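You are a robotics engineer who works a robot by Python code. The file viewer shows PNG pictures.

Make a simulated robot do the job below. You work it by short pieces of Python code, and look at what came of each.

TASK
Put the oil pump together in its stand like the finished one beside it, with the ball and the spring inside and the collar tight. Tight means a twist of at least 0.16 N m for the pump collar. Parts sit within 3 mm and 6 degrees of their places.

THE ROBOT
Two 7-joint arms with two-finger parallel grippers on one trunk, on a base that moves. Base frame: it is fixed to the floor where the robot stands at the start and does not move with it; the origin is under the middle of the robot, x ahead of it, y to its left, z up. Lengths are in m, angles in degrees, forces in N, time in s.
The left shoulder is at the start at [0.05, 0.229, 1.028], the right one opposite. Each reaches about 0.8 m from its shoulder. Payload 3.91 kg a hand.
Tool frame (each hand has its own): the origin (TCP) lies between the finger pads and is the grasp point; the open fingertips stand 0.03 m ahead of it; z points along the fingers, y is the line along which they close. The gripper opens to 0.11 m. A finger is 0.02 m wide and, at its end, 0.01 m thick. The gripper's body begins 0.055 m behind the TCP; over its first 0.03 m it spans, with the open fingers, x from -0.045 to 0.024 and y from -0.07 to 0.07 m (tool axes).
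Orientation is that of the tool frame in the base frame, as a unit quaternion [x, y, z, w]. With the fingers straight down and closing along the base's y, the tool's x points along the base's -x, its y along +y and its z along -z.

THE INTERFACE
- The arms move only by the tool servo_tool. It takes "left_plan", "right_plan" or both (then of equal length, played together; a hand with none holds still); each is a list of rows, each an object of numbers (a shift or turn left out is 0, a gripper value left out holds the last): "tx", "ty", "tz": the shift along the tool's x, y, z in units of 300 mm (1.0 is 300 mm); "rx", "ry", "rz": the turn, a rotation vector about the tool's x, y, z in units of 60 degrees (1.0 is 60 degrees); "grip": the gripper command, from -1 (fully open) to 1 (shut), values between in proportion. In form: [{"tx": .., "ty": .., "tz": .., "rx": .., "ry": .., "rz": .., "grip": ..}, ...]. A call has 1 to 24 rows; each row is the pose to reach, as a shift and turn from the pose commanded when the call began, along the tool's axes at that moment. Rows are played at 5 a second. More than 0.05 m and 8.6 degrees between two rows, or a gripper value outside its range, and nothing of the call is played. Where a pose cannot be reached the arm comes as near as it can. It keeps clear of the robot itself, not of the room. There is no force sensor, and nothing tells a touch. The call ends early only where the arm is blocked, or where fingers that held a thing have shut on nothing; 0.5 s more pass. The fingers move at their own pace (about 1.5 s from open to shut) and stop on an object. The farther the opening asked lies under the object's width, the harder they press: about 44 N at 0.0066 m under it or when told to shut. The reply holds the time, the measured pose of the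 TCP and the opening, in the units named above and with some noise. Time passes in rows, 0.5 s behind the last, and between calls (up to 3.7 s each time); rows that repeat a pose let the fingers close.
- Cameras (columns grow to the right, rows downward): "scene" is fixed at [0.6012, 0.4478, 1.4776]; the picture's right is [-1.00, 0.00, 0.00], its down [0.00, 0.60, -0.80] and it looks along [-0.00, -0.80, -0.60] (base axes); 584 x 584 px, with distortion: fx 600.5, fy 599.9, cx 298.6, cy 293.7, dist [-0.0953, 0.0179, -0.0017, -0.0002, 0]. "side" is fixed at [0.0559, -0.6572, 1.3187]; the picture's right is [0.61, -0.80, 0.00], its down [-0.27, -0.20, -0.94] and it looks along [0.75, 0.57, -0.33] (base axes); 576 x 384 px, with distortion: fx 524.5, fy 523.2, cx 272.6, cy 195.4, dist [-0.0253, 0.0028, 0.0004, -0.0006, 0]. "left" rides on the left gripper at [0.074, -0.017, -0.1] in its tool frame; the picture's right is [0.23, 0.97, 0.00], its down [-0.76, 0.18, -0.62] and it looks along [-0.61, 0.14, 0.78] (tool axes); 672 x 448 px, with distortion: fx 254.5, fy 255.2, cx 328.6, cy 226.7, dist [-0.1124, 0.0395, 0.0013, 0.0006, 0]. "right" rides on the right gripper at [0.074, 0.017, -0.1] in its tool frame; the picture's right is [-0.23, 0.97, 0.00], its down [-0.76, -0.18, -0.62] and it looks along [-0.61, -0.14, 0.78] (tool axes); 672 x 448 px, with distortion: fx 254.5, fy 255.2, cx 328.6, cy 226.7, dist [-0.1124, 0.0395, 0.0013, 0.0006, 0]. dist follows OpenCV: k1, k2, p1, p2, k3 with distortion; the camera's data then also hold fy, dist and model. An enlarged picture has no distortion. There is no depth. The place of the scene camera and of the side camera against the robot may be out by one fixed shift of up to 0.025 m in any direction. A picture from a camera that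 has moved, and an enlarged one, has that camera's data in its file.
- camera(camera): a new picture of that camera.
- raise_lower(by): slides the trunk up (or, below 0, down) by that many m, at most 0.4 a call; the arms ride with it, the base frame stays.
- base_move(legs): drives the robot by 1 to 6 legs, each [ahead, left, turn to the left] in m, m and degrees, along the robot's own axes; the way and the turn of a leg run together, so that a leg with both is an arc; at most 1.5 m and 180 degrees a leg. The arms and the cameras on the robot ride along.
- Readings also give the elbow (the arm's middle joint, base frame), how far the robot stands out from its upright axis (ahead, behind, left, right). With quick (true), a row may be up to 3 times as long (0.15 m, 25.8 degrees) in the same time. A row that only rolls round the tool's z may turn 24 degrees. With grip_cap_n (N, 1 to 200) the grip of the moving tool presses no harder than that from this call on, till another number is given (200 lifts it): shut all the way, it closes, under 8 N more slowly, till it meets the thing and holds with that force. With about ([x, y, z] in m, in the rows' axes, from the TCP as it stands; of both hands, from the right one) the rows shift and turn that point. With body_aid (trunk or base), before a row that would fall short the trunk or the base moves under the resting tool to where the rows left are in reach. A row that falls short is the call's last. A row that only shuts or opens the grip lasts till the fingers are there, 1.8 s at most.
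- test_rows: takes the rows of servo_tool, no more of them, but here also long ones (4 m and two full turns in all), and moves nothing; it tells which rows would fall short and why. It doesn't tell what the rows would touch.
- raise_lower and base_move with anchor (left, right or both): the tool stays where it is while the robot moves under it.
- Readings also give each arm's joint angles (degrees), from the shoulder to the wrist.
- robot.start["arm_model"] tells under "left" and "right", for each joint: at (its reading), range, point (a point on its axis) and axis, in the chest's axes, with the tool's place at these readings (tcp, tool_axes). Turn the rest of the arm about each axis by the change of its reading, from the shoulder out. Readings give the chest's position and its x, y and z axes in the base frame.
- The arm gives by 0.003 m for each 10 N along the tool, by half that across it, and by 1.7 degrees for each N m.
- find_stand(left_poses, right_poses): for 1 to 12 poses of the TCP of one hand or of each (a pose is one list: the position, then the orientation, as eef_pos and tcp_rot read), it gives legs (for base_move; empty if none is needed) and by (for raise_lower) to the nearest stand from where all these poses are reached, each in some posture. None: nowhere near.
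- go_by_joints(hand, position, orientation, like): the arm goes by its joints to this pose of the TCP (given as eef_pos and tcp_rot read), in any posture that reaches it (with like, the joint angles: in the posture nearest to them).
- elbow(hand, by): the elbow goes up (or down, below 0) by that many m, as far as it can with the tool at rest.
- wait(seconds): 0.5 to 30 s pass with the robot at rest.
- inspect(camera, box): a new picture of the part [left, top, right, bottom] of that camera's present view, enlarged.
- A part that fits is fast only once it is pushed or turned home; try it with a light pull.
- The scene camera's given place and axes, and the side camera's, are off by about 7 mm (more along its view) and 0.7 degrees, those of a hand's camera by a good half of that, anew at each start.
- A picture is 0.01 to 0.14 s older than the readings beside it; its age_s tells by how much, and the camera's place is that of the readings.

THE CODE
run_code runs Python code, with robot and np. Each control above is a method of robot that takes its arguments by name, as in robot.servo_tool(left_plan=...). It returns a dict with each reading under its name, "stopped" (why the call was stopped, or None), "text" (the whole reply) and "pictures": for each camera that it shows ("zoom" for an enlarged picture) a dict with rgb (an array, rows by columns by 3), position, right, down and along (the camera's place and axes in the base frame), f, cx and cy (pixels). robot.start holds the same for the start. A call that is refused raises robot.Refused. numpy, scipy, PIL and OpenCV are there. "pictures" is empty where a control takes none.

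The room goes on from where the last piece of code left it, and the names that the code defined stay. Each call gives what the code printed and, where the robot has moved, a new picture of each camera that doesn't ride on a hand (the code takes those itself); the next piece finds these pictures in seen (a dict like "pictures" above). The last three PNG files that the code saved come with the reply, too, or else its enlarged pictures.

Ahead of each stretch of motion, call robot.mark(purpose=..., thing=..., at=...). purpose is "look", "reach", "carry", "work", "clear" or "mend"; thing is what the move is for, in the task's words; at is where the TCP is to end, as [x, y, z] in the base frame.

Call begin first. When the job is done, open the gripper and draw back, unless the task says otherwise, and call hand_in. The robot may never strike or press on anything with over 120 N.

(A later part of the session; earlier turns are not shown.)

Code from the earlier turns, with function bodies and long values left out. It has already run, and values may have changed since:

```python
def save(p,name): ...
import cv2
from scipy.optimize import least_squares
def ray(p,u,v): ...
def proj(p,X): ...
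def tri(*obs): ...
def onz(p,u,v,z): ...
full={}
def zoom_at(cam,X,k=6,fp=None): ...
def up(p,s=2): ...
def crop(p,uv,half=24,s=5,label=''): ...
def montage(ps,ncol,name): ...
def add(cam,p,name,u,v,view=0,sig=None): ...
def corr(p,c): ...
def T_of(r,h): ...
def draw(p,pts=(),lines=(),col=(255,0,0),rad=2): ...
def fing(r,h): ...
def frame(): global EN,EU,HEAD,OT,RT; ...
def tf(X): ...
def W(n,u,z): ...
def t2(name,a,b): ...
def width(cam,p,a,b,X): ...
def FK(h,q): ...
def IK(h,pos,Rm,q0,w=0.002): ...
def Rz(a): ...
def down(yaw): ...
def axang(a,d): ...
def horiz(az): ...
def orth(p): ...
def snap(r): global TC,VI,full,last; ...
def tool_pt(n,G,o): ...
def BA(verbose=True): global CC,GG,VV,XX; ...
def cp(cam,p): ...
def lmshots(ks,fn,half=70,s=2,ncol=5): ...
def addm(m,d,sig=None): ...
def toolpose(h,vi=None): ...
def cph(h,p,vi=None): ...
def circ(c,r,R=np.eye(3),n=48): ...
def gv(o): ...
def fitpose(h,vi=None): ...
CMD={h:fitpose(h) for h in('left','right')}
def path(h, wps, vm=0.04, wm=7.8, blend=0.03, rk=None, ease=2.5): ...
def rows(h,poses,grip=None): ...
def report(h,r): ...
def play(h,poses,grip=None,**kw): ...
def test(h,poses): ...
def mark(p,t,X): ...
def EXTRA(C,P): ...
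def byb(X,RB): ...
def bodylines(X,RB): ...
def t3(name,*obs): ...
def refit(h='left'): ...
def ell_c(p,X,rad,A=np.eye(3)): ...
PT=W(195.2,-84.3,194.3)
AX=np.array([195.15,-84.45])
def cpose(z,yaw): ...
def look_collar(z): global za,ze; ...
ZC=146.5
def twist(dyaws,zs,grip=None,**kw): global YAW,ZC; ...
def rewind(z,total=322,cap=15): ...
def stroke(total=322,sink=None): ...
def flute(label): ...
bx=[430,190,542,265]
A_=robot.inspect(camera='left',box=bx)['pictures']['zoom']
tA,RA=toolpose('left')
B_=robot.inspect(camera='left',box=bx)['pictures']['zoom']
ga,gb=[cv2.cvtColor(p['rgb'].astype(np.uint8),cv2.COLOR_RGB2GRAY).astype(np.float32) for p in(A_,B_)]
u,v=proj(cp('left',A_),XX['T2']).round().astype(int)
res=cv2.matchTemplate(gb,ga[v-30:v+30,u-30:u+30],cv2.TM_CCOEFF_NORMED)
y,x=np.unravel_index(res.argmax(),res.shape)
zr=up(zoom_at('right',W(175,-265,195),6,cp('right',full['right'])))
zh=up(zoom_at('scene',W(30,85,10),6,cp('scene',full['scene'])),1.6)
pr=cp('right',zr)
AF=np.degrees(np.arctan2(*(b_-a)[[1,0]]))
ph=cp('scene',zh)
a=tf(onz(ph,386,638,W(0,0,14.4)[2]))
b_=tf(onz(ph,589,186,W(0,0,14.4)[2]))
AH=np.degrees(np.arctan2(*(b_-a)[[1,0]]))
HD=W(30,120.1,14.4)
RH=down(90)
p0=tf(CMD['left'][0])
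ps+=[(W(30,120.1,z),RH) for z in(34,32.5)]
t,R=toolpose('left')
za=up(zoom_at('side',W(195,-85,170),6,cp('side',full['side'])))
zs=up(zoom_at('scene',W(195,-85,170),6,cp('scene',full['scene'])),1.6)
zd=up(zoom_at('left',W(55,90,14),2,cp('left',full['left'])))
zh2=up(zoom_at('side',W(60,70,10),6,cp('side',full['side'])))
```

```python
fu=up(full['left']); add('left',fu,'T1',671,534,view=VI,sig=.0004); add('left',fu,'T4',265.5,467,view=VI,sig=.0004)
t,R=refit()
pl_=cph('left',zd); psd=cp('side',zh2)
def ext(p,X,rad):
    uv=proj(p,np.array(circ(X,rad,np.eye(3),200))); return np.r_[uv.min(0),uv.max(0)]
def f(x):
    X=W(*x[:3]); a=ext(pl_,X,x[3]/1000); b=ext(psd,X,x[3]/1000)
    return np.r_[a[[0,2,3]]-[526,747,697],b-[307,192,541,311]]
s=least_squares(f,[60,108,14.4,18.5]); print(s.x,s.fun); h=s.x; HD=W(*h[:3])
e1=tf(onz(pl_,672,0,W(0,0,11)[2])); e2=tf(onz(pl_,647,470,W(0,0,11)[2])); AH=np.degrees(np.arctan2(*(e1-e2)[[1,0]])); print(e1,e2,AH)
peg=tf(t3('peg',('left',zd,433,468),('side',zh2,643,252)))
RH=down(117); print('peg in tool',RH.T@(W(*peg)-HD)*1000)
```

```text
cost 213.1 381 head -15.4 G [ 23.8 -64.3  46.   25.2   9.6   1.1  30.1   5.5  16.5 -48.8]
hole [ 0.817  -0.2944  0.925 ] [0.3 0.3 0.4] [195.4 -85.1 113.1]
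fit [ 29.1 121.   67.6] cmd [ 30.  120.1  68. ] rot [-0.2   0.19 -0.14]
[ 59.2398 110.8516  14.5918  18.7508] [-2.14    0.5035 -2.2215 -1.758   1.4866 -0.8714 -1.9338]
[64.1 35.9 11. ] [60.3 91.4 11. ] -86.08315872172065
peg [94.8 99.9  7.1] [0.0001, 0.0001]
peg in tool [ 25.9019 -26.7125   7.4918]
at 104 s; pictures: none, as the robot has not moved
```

```python
mark('mend','pump head',W(h[0],h[1],32))
ps=path('left',[(W(h[0]-3,h[1]+1,62),down(114)),(W(h[0],h[1],51),RH)],blend=.01,vm=.02)
r=play('left',ps)
zd=up(zoom_at('left',HD,2,cp('left',full['left']))); t,R=toolpose('left'); save(draw(cp('left',zd),lines=[circ(t+R@[0,0,.0365],.0186)]),'a.png')
zh2=up(zoom_at('side',W(60,70,10),6,cp('side',full['side']))); save(draw(cp('side',zh2),lines=[circ(HD,.0186)]),'b.png')
m1=lmshots([('left',k) for k in 'T1 T4'.split()],'c.png',ncol=2)
```

```text
t=106.3 stopped=None cmd [ 59.2 110.9  51. ] read [ 59.2 110.9  51.1] cam [ 58.8 113.   50.1] rot err [-0.11  0.31 -0.15] open 0.0523 q [69.8, 45.9, -94.9, 115.6, -111.1, 78.9, 9.4] chest z 1.1974
at 106 s; pictures: scene, side, a.png, b.png, c.png
```

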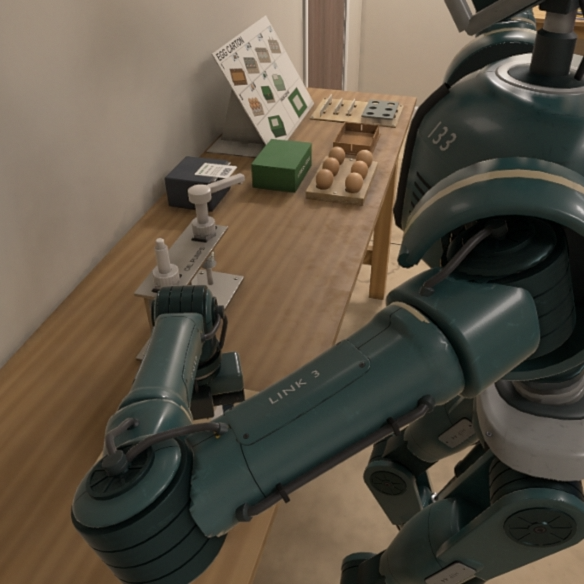

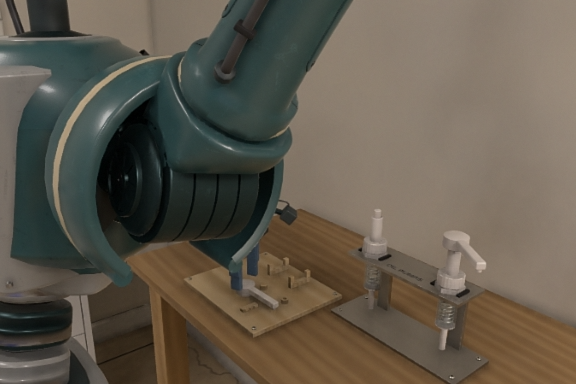

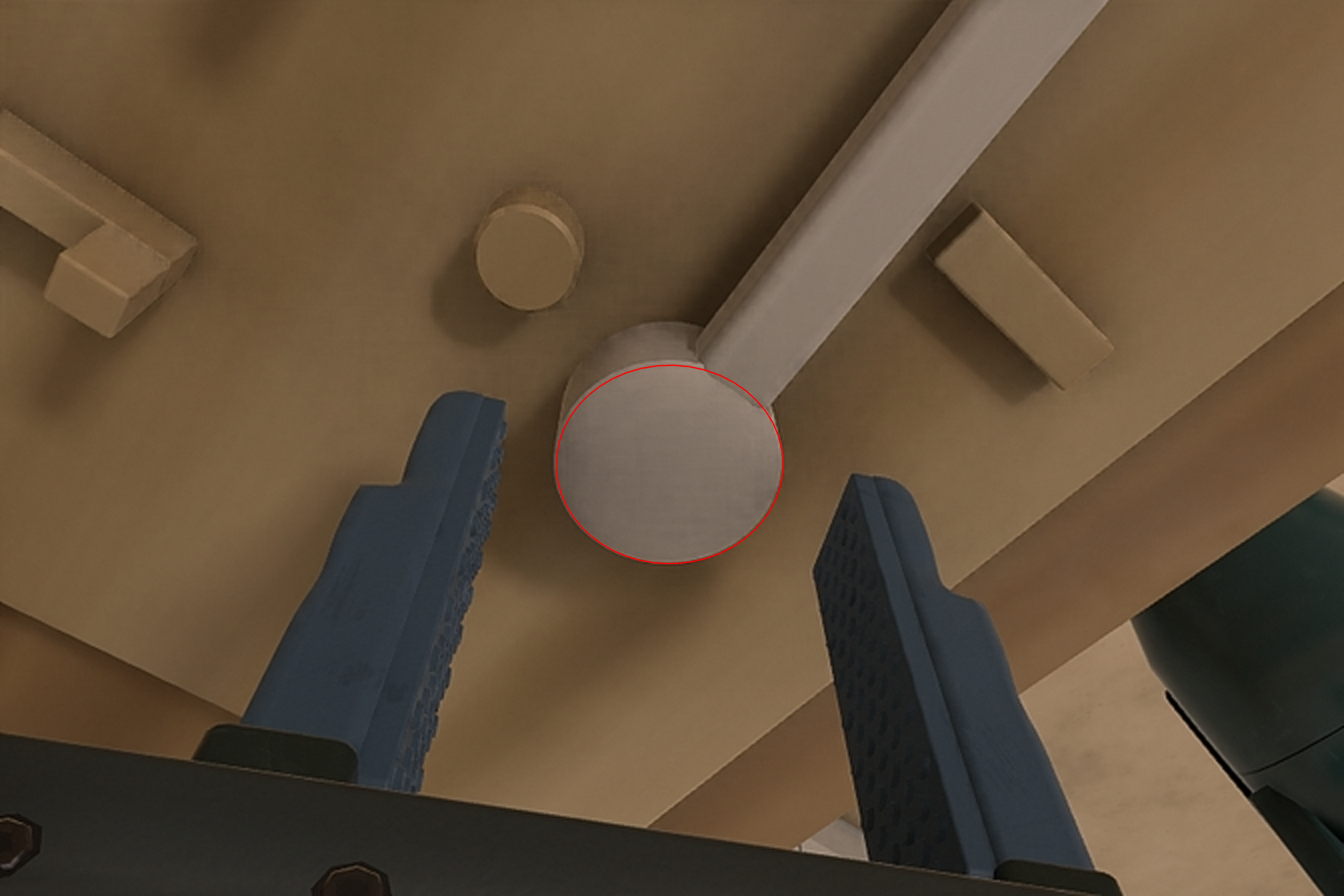

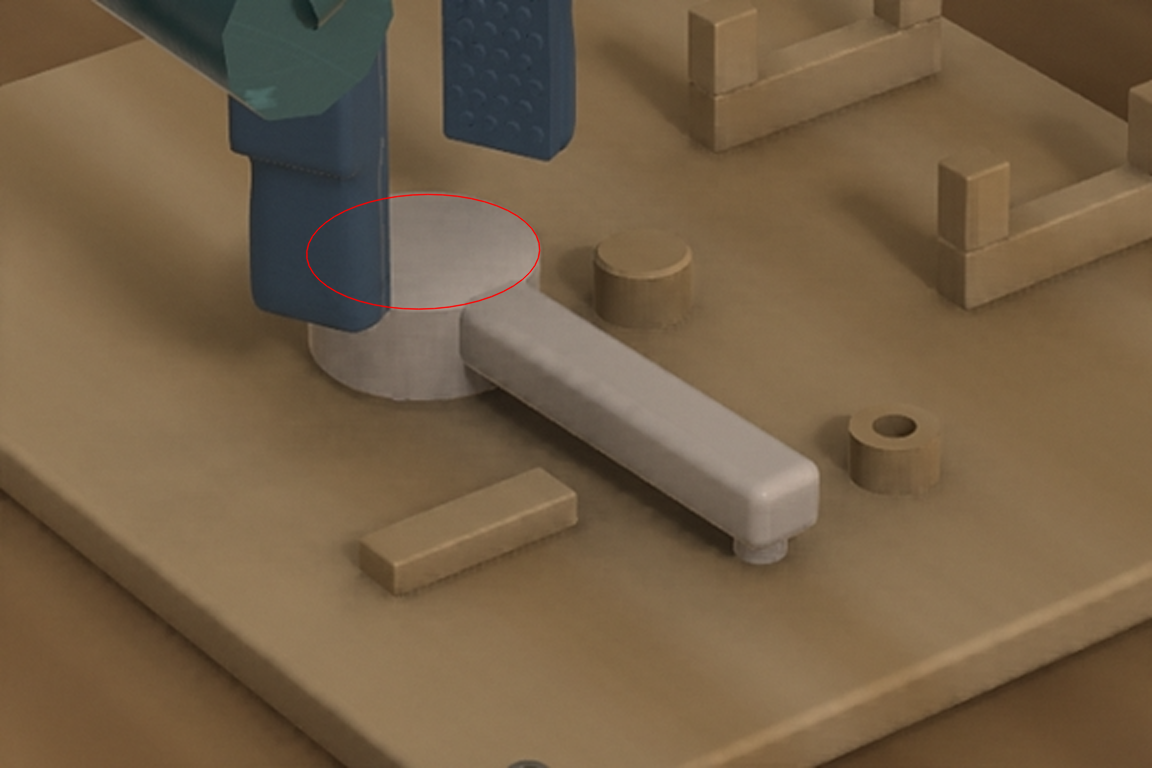

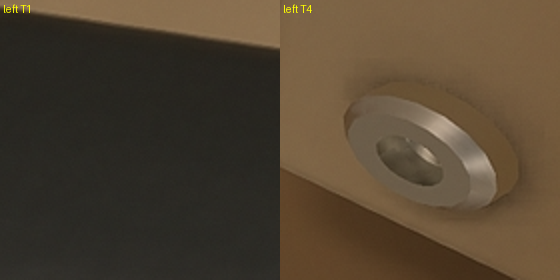

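```python
mark('reach','pump head',W(h[0],h[1],32))
ps=[(W(h[0],h[1],z),RH) for z in (46,39,34,32,32)]
r=play('left',ps,[None]*4+[1.0],grip_cap_n=42)
ze=up(zoom_at('left',HD,3,cp('left',full['left']))); t,R=toolpose('left'); save(draw(cp('left',ze),lines=[circ(t+R@[0,0,.017],.0186)]),'a.png')
zh2=up(zoom_at('side',W(60,70,10),6,cp('side',full['side']))); save(draw(cp('side',zh2),lines=[circ(HD,.0186)]),'b.png')
m1=lmshots([('left',k) for k in 'T4'.split()],'c.png',ncol=1)
```

```text
t=108.1 stopped=None cmd [ 59.2 110.9  32. ] read [ 59.8 110.8  31.3] cam [ 59.  111.9  31.1] rot err [-0.11  0.22 -0.19] open 0.0352 q [67.8, 45.3, -95.9, 113.8, -113.2, 77.0, 8.8] chest z 1.1974
at 108 s; pictures: scene, side, a.png, b.png, c.png
```

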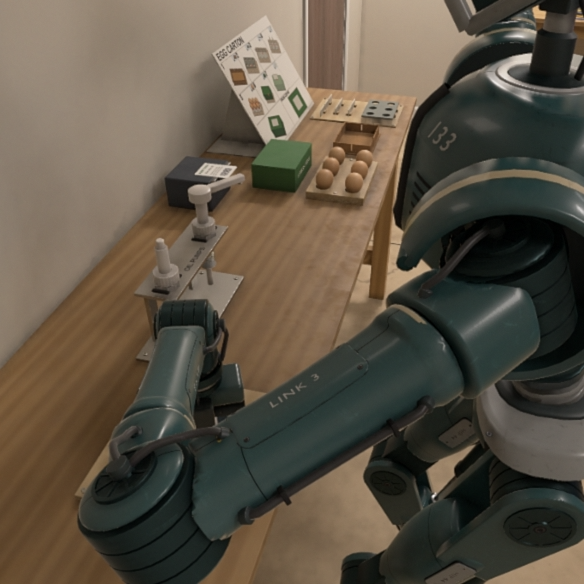

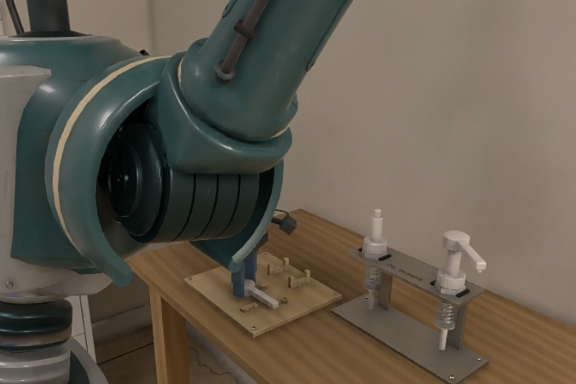

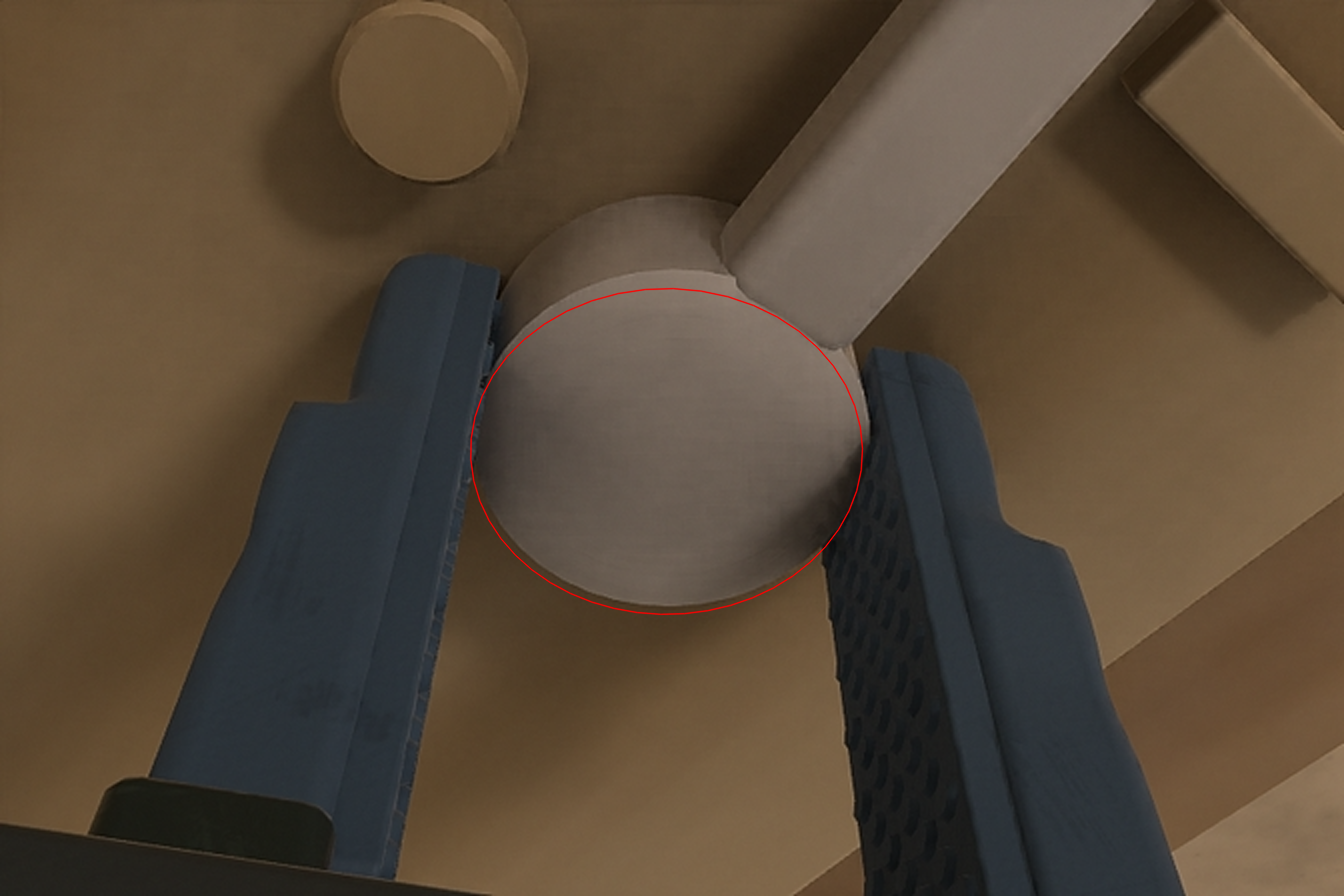

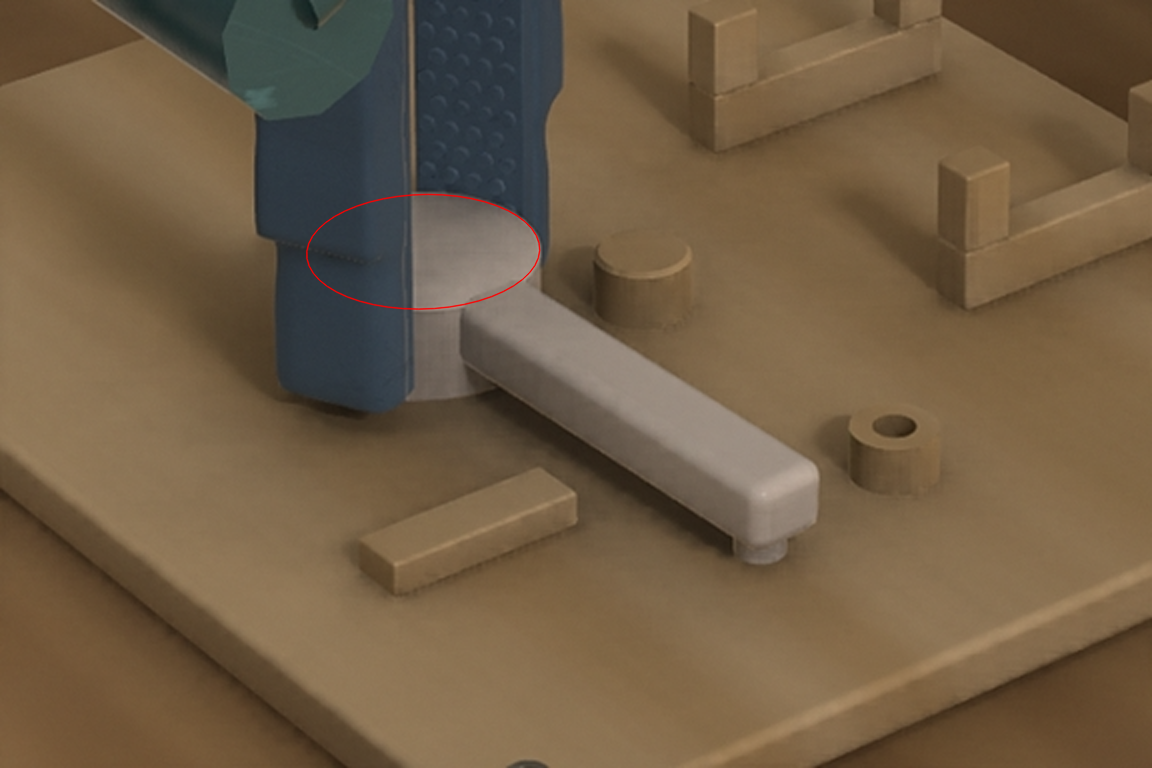

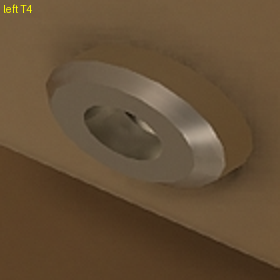

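```python
t,R=toolpose('left'); pe=cp('left',ze)
s=least_squares(lambda x:ext(pe,t+R@np.r_[x[:2],16.7]/1000,x[2]/1000)-[470,269,870,606],[0,0,18.7]); print(s.x,s.fun); ho=np.r_[s.x[:2],16.7]/1000; HR=s.x[2]/1000
PT=t3('plunger top',('side',za,581.5,227),('scene',zs,451,341.5)); P_=tf(PT)
YH=117+AF-AH; RF=down(YH); print(YH)
def hpose(z): return (W(P_[0],P_[1],z)-RF@ho,RF)
mark('carry','pump head',hpose(200)[0])
p0=tf(CMD['left'][0])
ps=path('left',[(W(p0[0],p0[1],70),RH),(W(p0[0]+20,p0[1]-25,245),down(95)),hpose(250),hpose(221)],blend=[.01,.05,.02],ease=3.5)
ps+=[hpose(z) for z in(217,215,214.3)]
r=play('left',ps)
def look_head(z):
    global ze,za
    t,R=toolpose('left')
    ze=up(zoom_at('left',W(195,-85,180),2,cp('left',full['left']))); save(draw(cp('left',ze),lines=[circ(t+R@ho,HR),circ(W(*AX,139.7),.0192)],pts=[XX[k] for k in('T2','T3','S1','S2','P1','P2')],rad=12),'a.png')
    za=up(zoom_at('side',W(195,-85,180),6,cp('side',full['side']))); save(draw(cp('side',za),lines=[circ(W(P_[0],P_[1],z),HR),circ(W(P_[0],P_[1],z-16.2),HR)]),'b.png')
look_head(214.3)
zc=up(zoom_at('right',W(195,-85,170),6,cp('right',full['right']))); save(zc,'c.png')
```

```text
[ 1.7006 -0.0089 18.8577] [-0.5663  0.6234  0.5662 -0.7392]
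plunger top [195.  -84.6 194.3] [0.0001, 0.0001]
77.93891553694579
t=111.7 stopped=None cmd [195.3 -82.9 231. ] read [195.3 -82.6 232.8] cam [193.6 -80.  232.6] rot err [-0.18  0.13  0.17] open 0.0352 q [91.1, 4.4, -84.8, 69.0, -90.8, 95.1, -37.3] chest z 1.1987
at 112 s; pictures: scene, side, a.png, b.png, c.png
```

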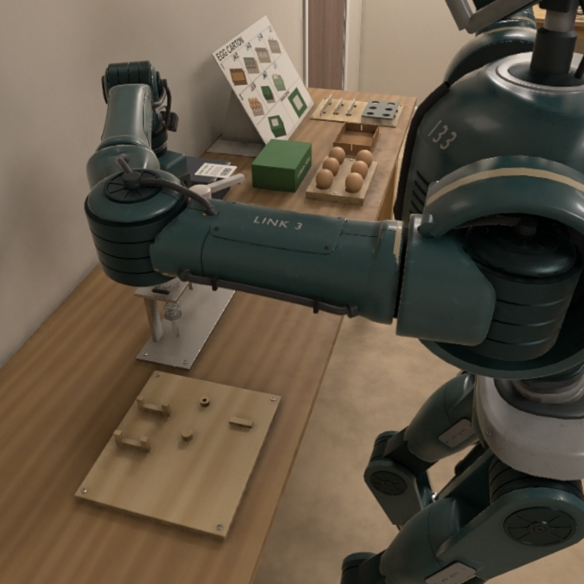

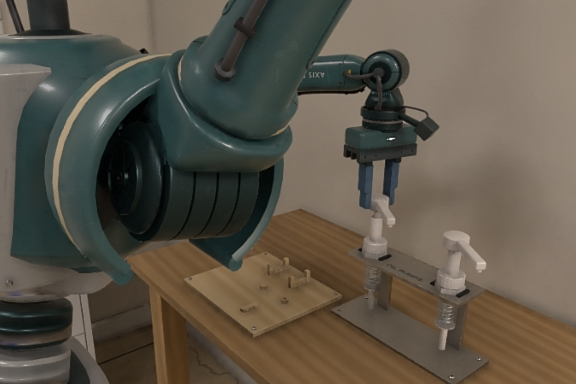

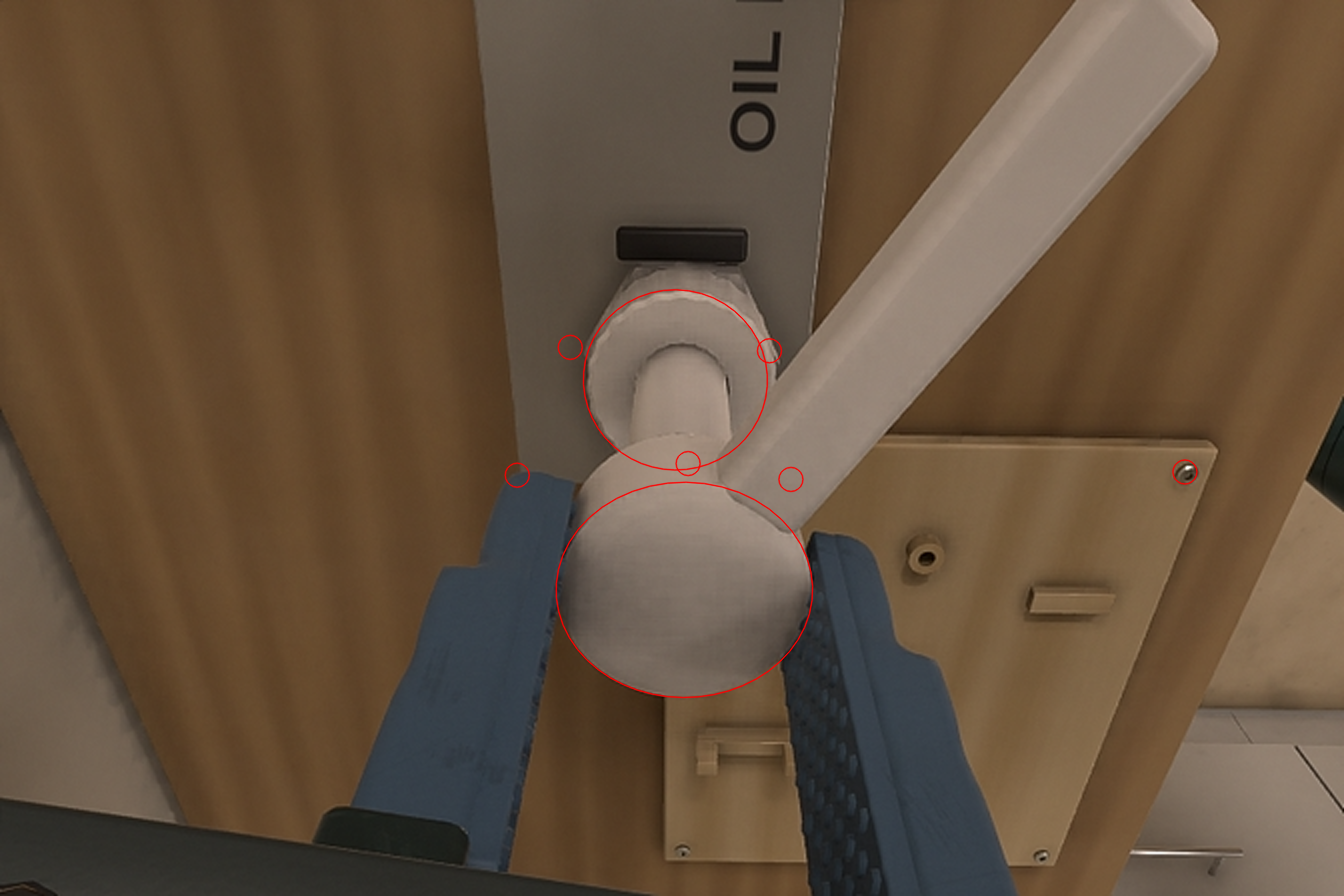

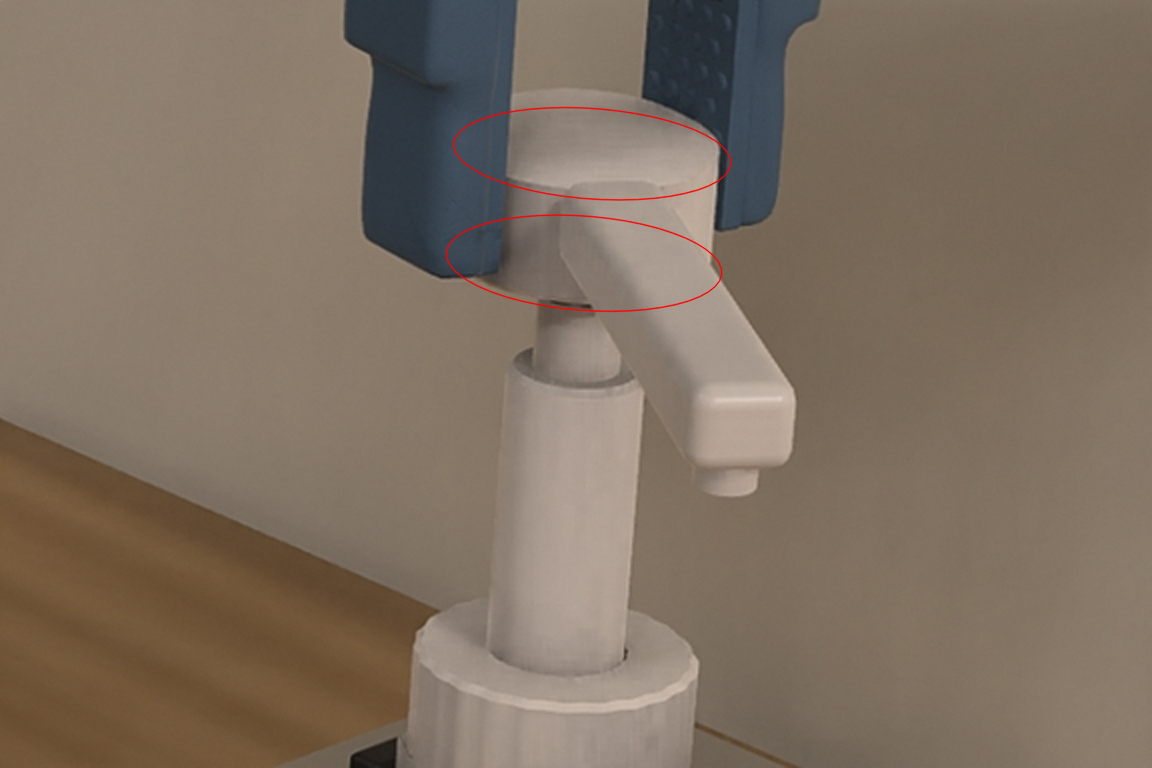

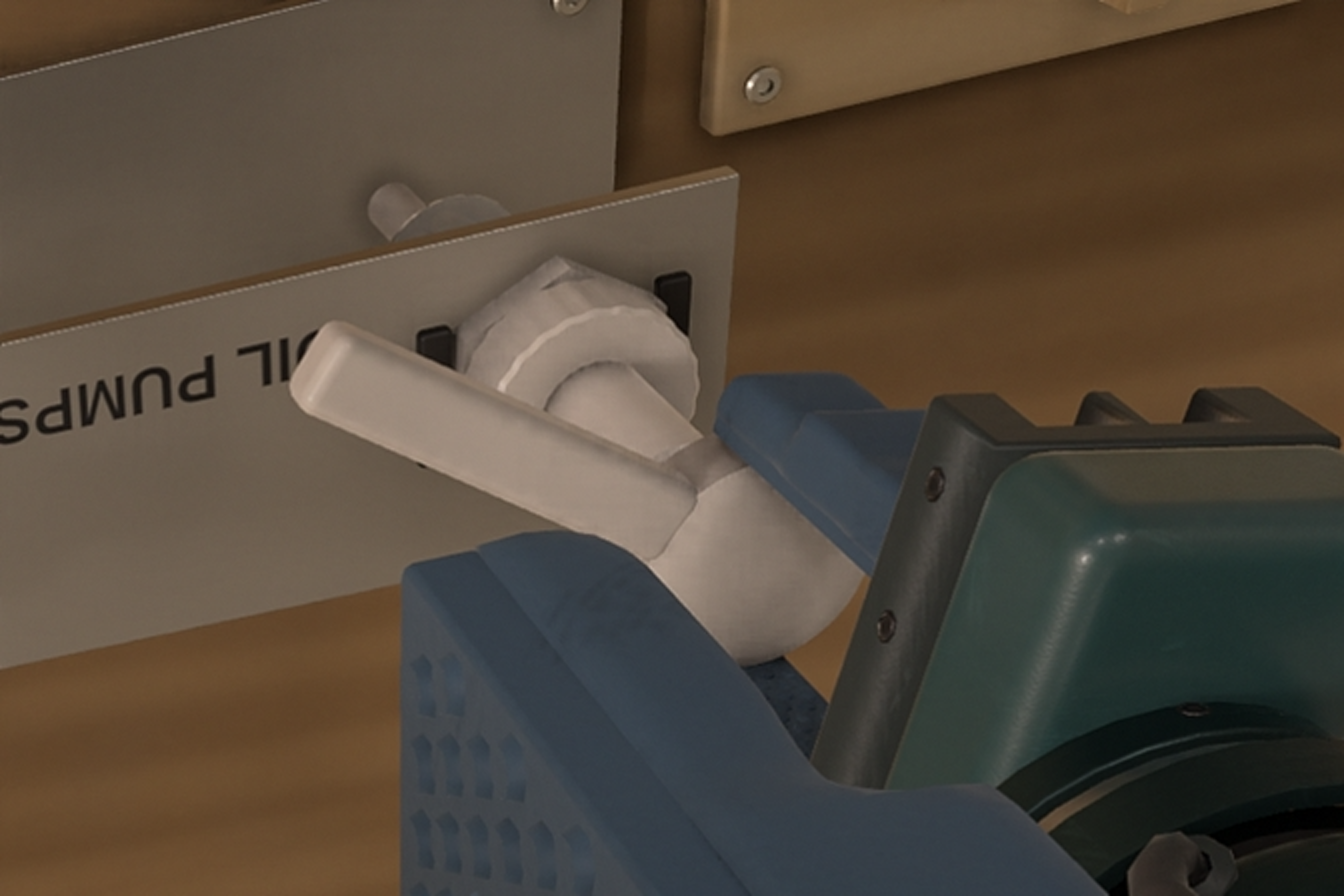

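```python
for n,uv in dict(T2=(1187,475),T1=(1042,858),T4=(682,852)).items(): add('left',ze,n,*uv,view=VI,sig=.0004)
for n,uv in {'T3':(764,86),'P2':(739,175),'left:G3':(934,483),'left:G2':(885,627)}.items(): add('right',zc,n,*uv,view=VI)
t,R=refit(); print('head',tf(t+R@ho),'socket',tf(t+R@(ho+[0,0,.017])),'tip',P_)
m1=lmshots([('side',k) for k in 'left:G0 left:G3 left:C-+'.split()]+[('right','S3')],'c.png',ncol=4)
Ls=[circ(t+R@ho,HR),circ(t+R@(ho+[0,0,.0162]),HR),circ(W(194.8,-84.8,139.4),.0192)]
save(draw(cp('side',za),lines=Ls),'a.png'); zq=up(zoom_at('left',W(195,-85,170),4,cp('left',full['left']))); save(draw(cph('left',zq),lines=Ls+[circ(W(P_[0],P_[1],165),.0096)]),'b.png')
```

```text
cost 225.0 395 head -15.39 G [ 23.8 -64.3  46.   25.2   9.6   1.1  30.1   5.5  16.5 -48.8]
hole [ 0.817  -0.2943  0.9251] [0.3 0.3 0.4] [195.4 -85.1 113.1]
fit [194.5 -81.3 232.4] cmd [195.4 -83.  231. ] rot [-0.2   0.03  0.1 ]
head [194.1 -83.  215.7] socket [194.1 -83.1 198.7] tip [195.  -84.6 194.3]
at 112 s; pictures: c.png, a.png, b.png
```

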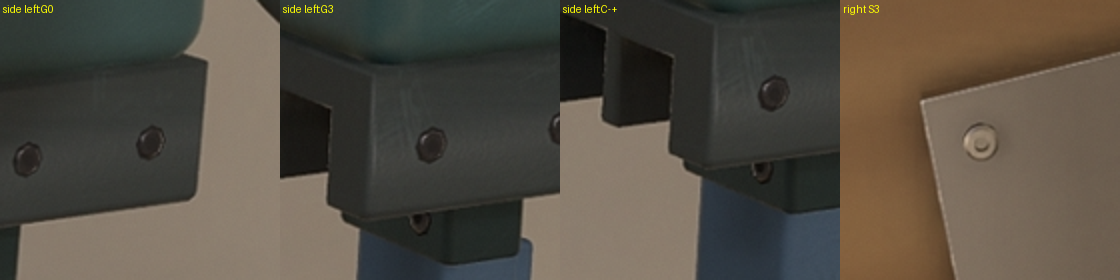

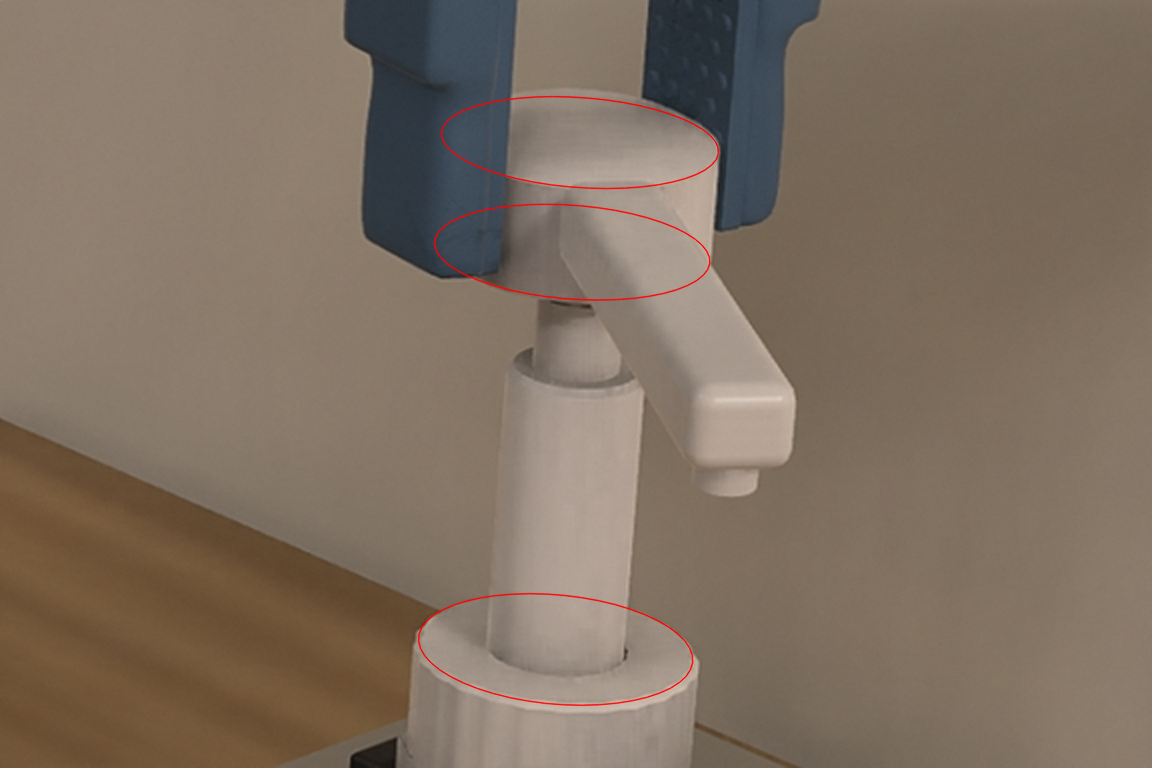

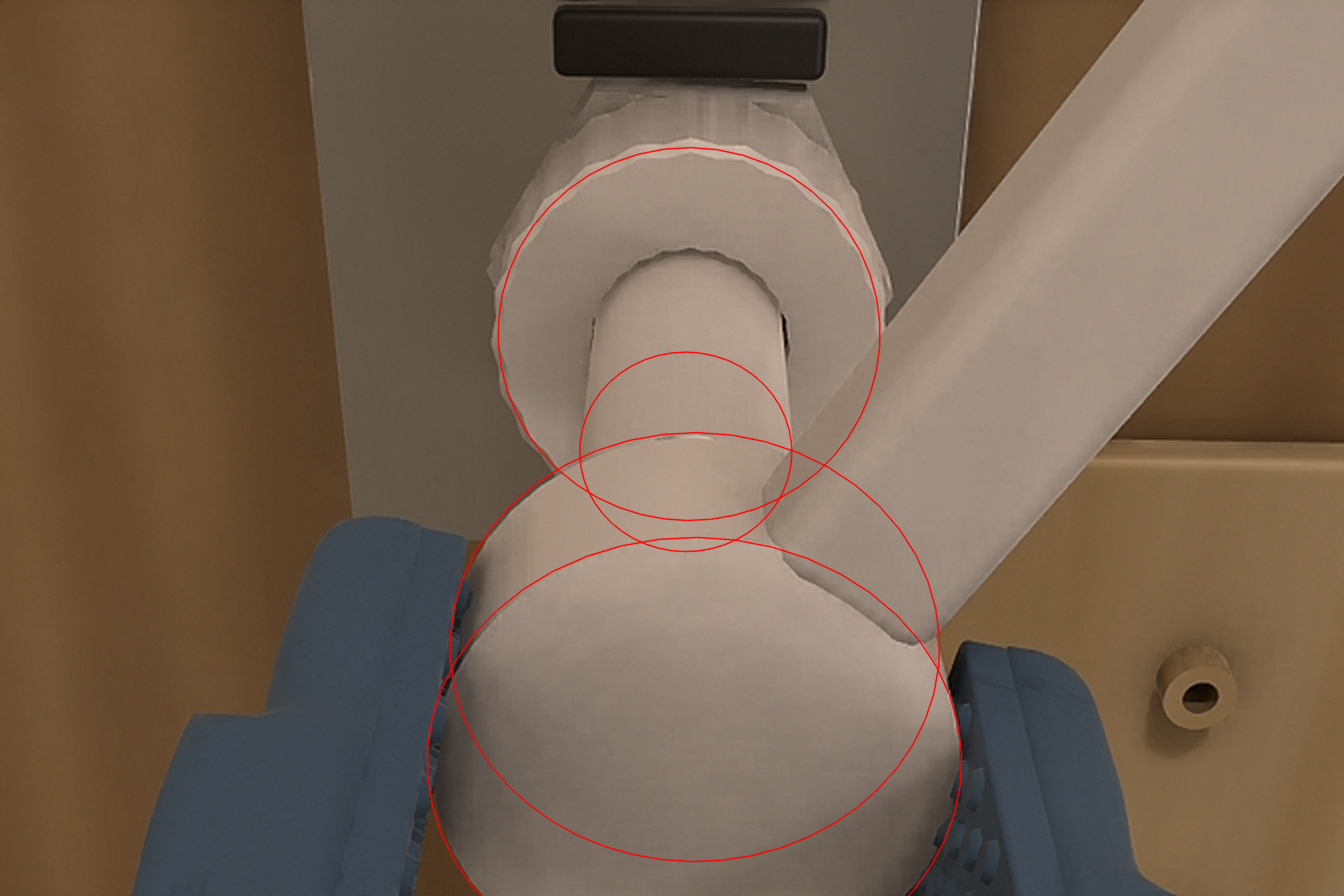

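```python
CMD['left']=(t,CMD['left'][1])
r=play('left',[hpose(z) for z in(214,212.7,212.2)])
Ls=[circ(W(P_[0],P_[1],z),HR) for z in(212.2,196)]
za=up(zoom_at('side',W(195,-85,180),6,cp('side',full['side']))); save(draw(cp('side',za),lines=Ls),'a.png')
t,R=toolpose('left'); zq=up(zoom_at('left',W(195,-85,170),4,cp('left',full['left']))); save(draw(cp('left',zq),lines=[circ(t+R@ho,HR),circ(t+R@ho-[0,0,.0728],.0192),circ(t+R@ho-[0,0,.05],.0096)]),'b.png')
```

```text
t=112.4 stopped=None cmd [195.3 -82.9 228.9] read [196.3 -83.  229.9] cam [194.7 -81.  229.1] rot err [-0.14 -0.03  0.05] open 0.0352 q [90.8, 4.2, -85.1, 68.7, -91.0, 94.7, -37.3] chest z 1.1987
at 112 s; pictures: scene, side, a.png, b.png
```

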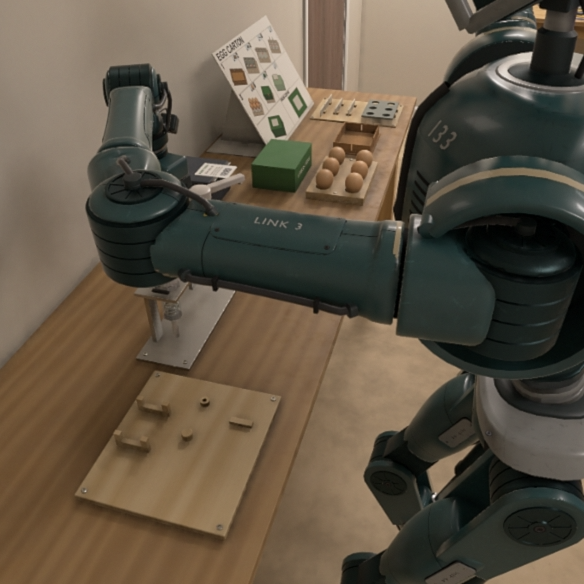

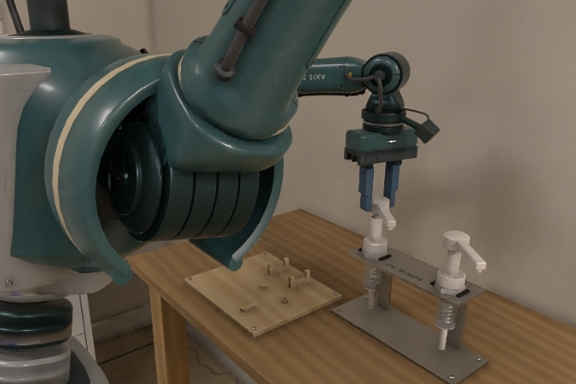

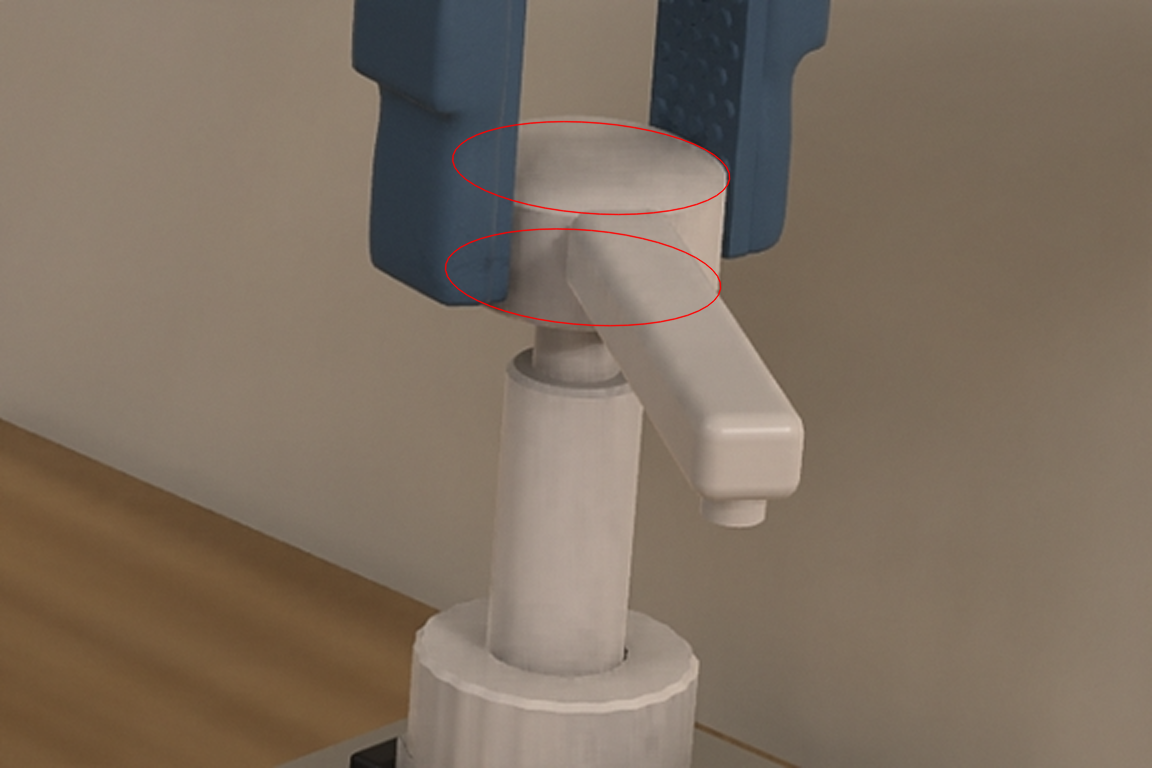

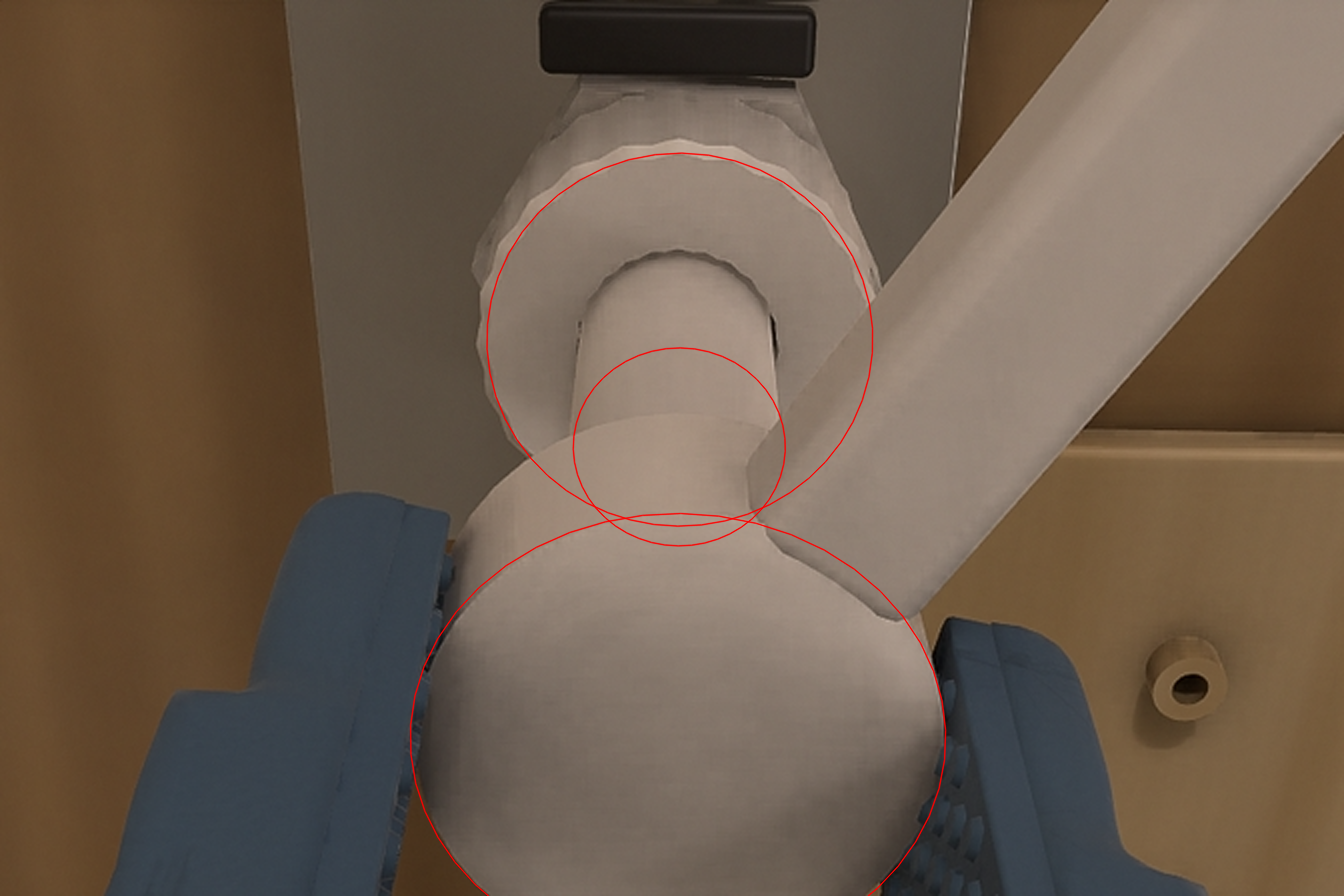

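```python
P_[0]+=.3
mark('work','pump head',hpose(196)[0])
r=play('left',[hpose(z) for z in(211,209,206.5,203.5,200.5,198,196)])
def look2(z):
    global za,zq
    Ls=[circ(W(P_[0],P_[1],z),HR)]
    za=up(zoom_at('side',W(195,-85,125),3.5,cp('side',full['side']))); save(draw(cp('side',za),lines=Ls),'a.png')
    zb=up(zoom_at('side',W(195,-85,180),6,cp('side',full['side']))); save(draw(cp('side',zb),lines=Ls),'b.png')
    t,R=toolpose('left'); zq=up(zoom_at('left',W(195,-85,170),3,cp('left',full['left']))); save(draw(cp('left',zq),lines=[circ(t+R@ho,HR)]),'c.png')
look2(200.2)
```

```text
t=114.3 stopped=None cmd [195.6 -82.9 212.7] read [197.2 -84.2 216.1] cam [197.  -82.9 217.3] rot err [-0.41 -0.05  0.02] open 0.0352 q [89.7, 4.1, -85.7, 68.3, -91.8, 93.5, -37.8] chest z 1.1987
at 114 s; pictures: scene, side, a.png, b.png, c.png
```

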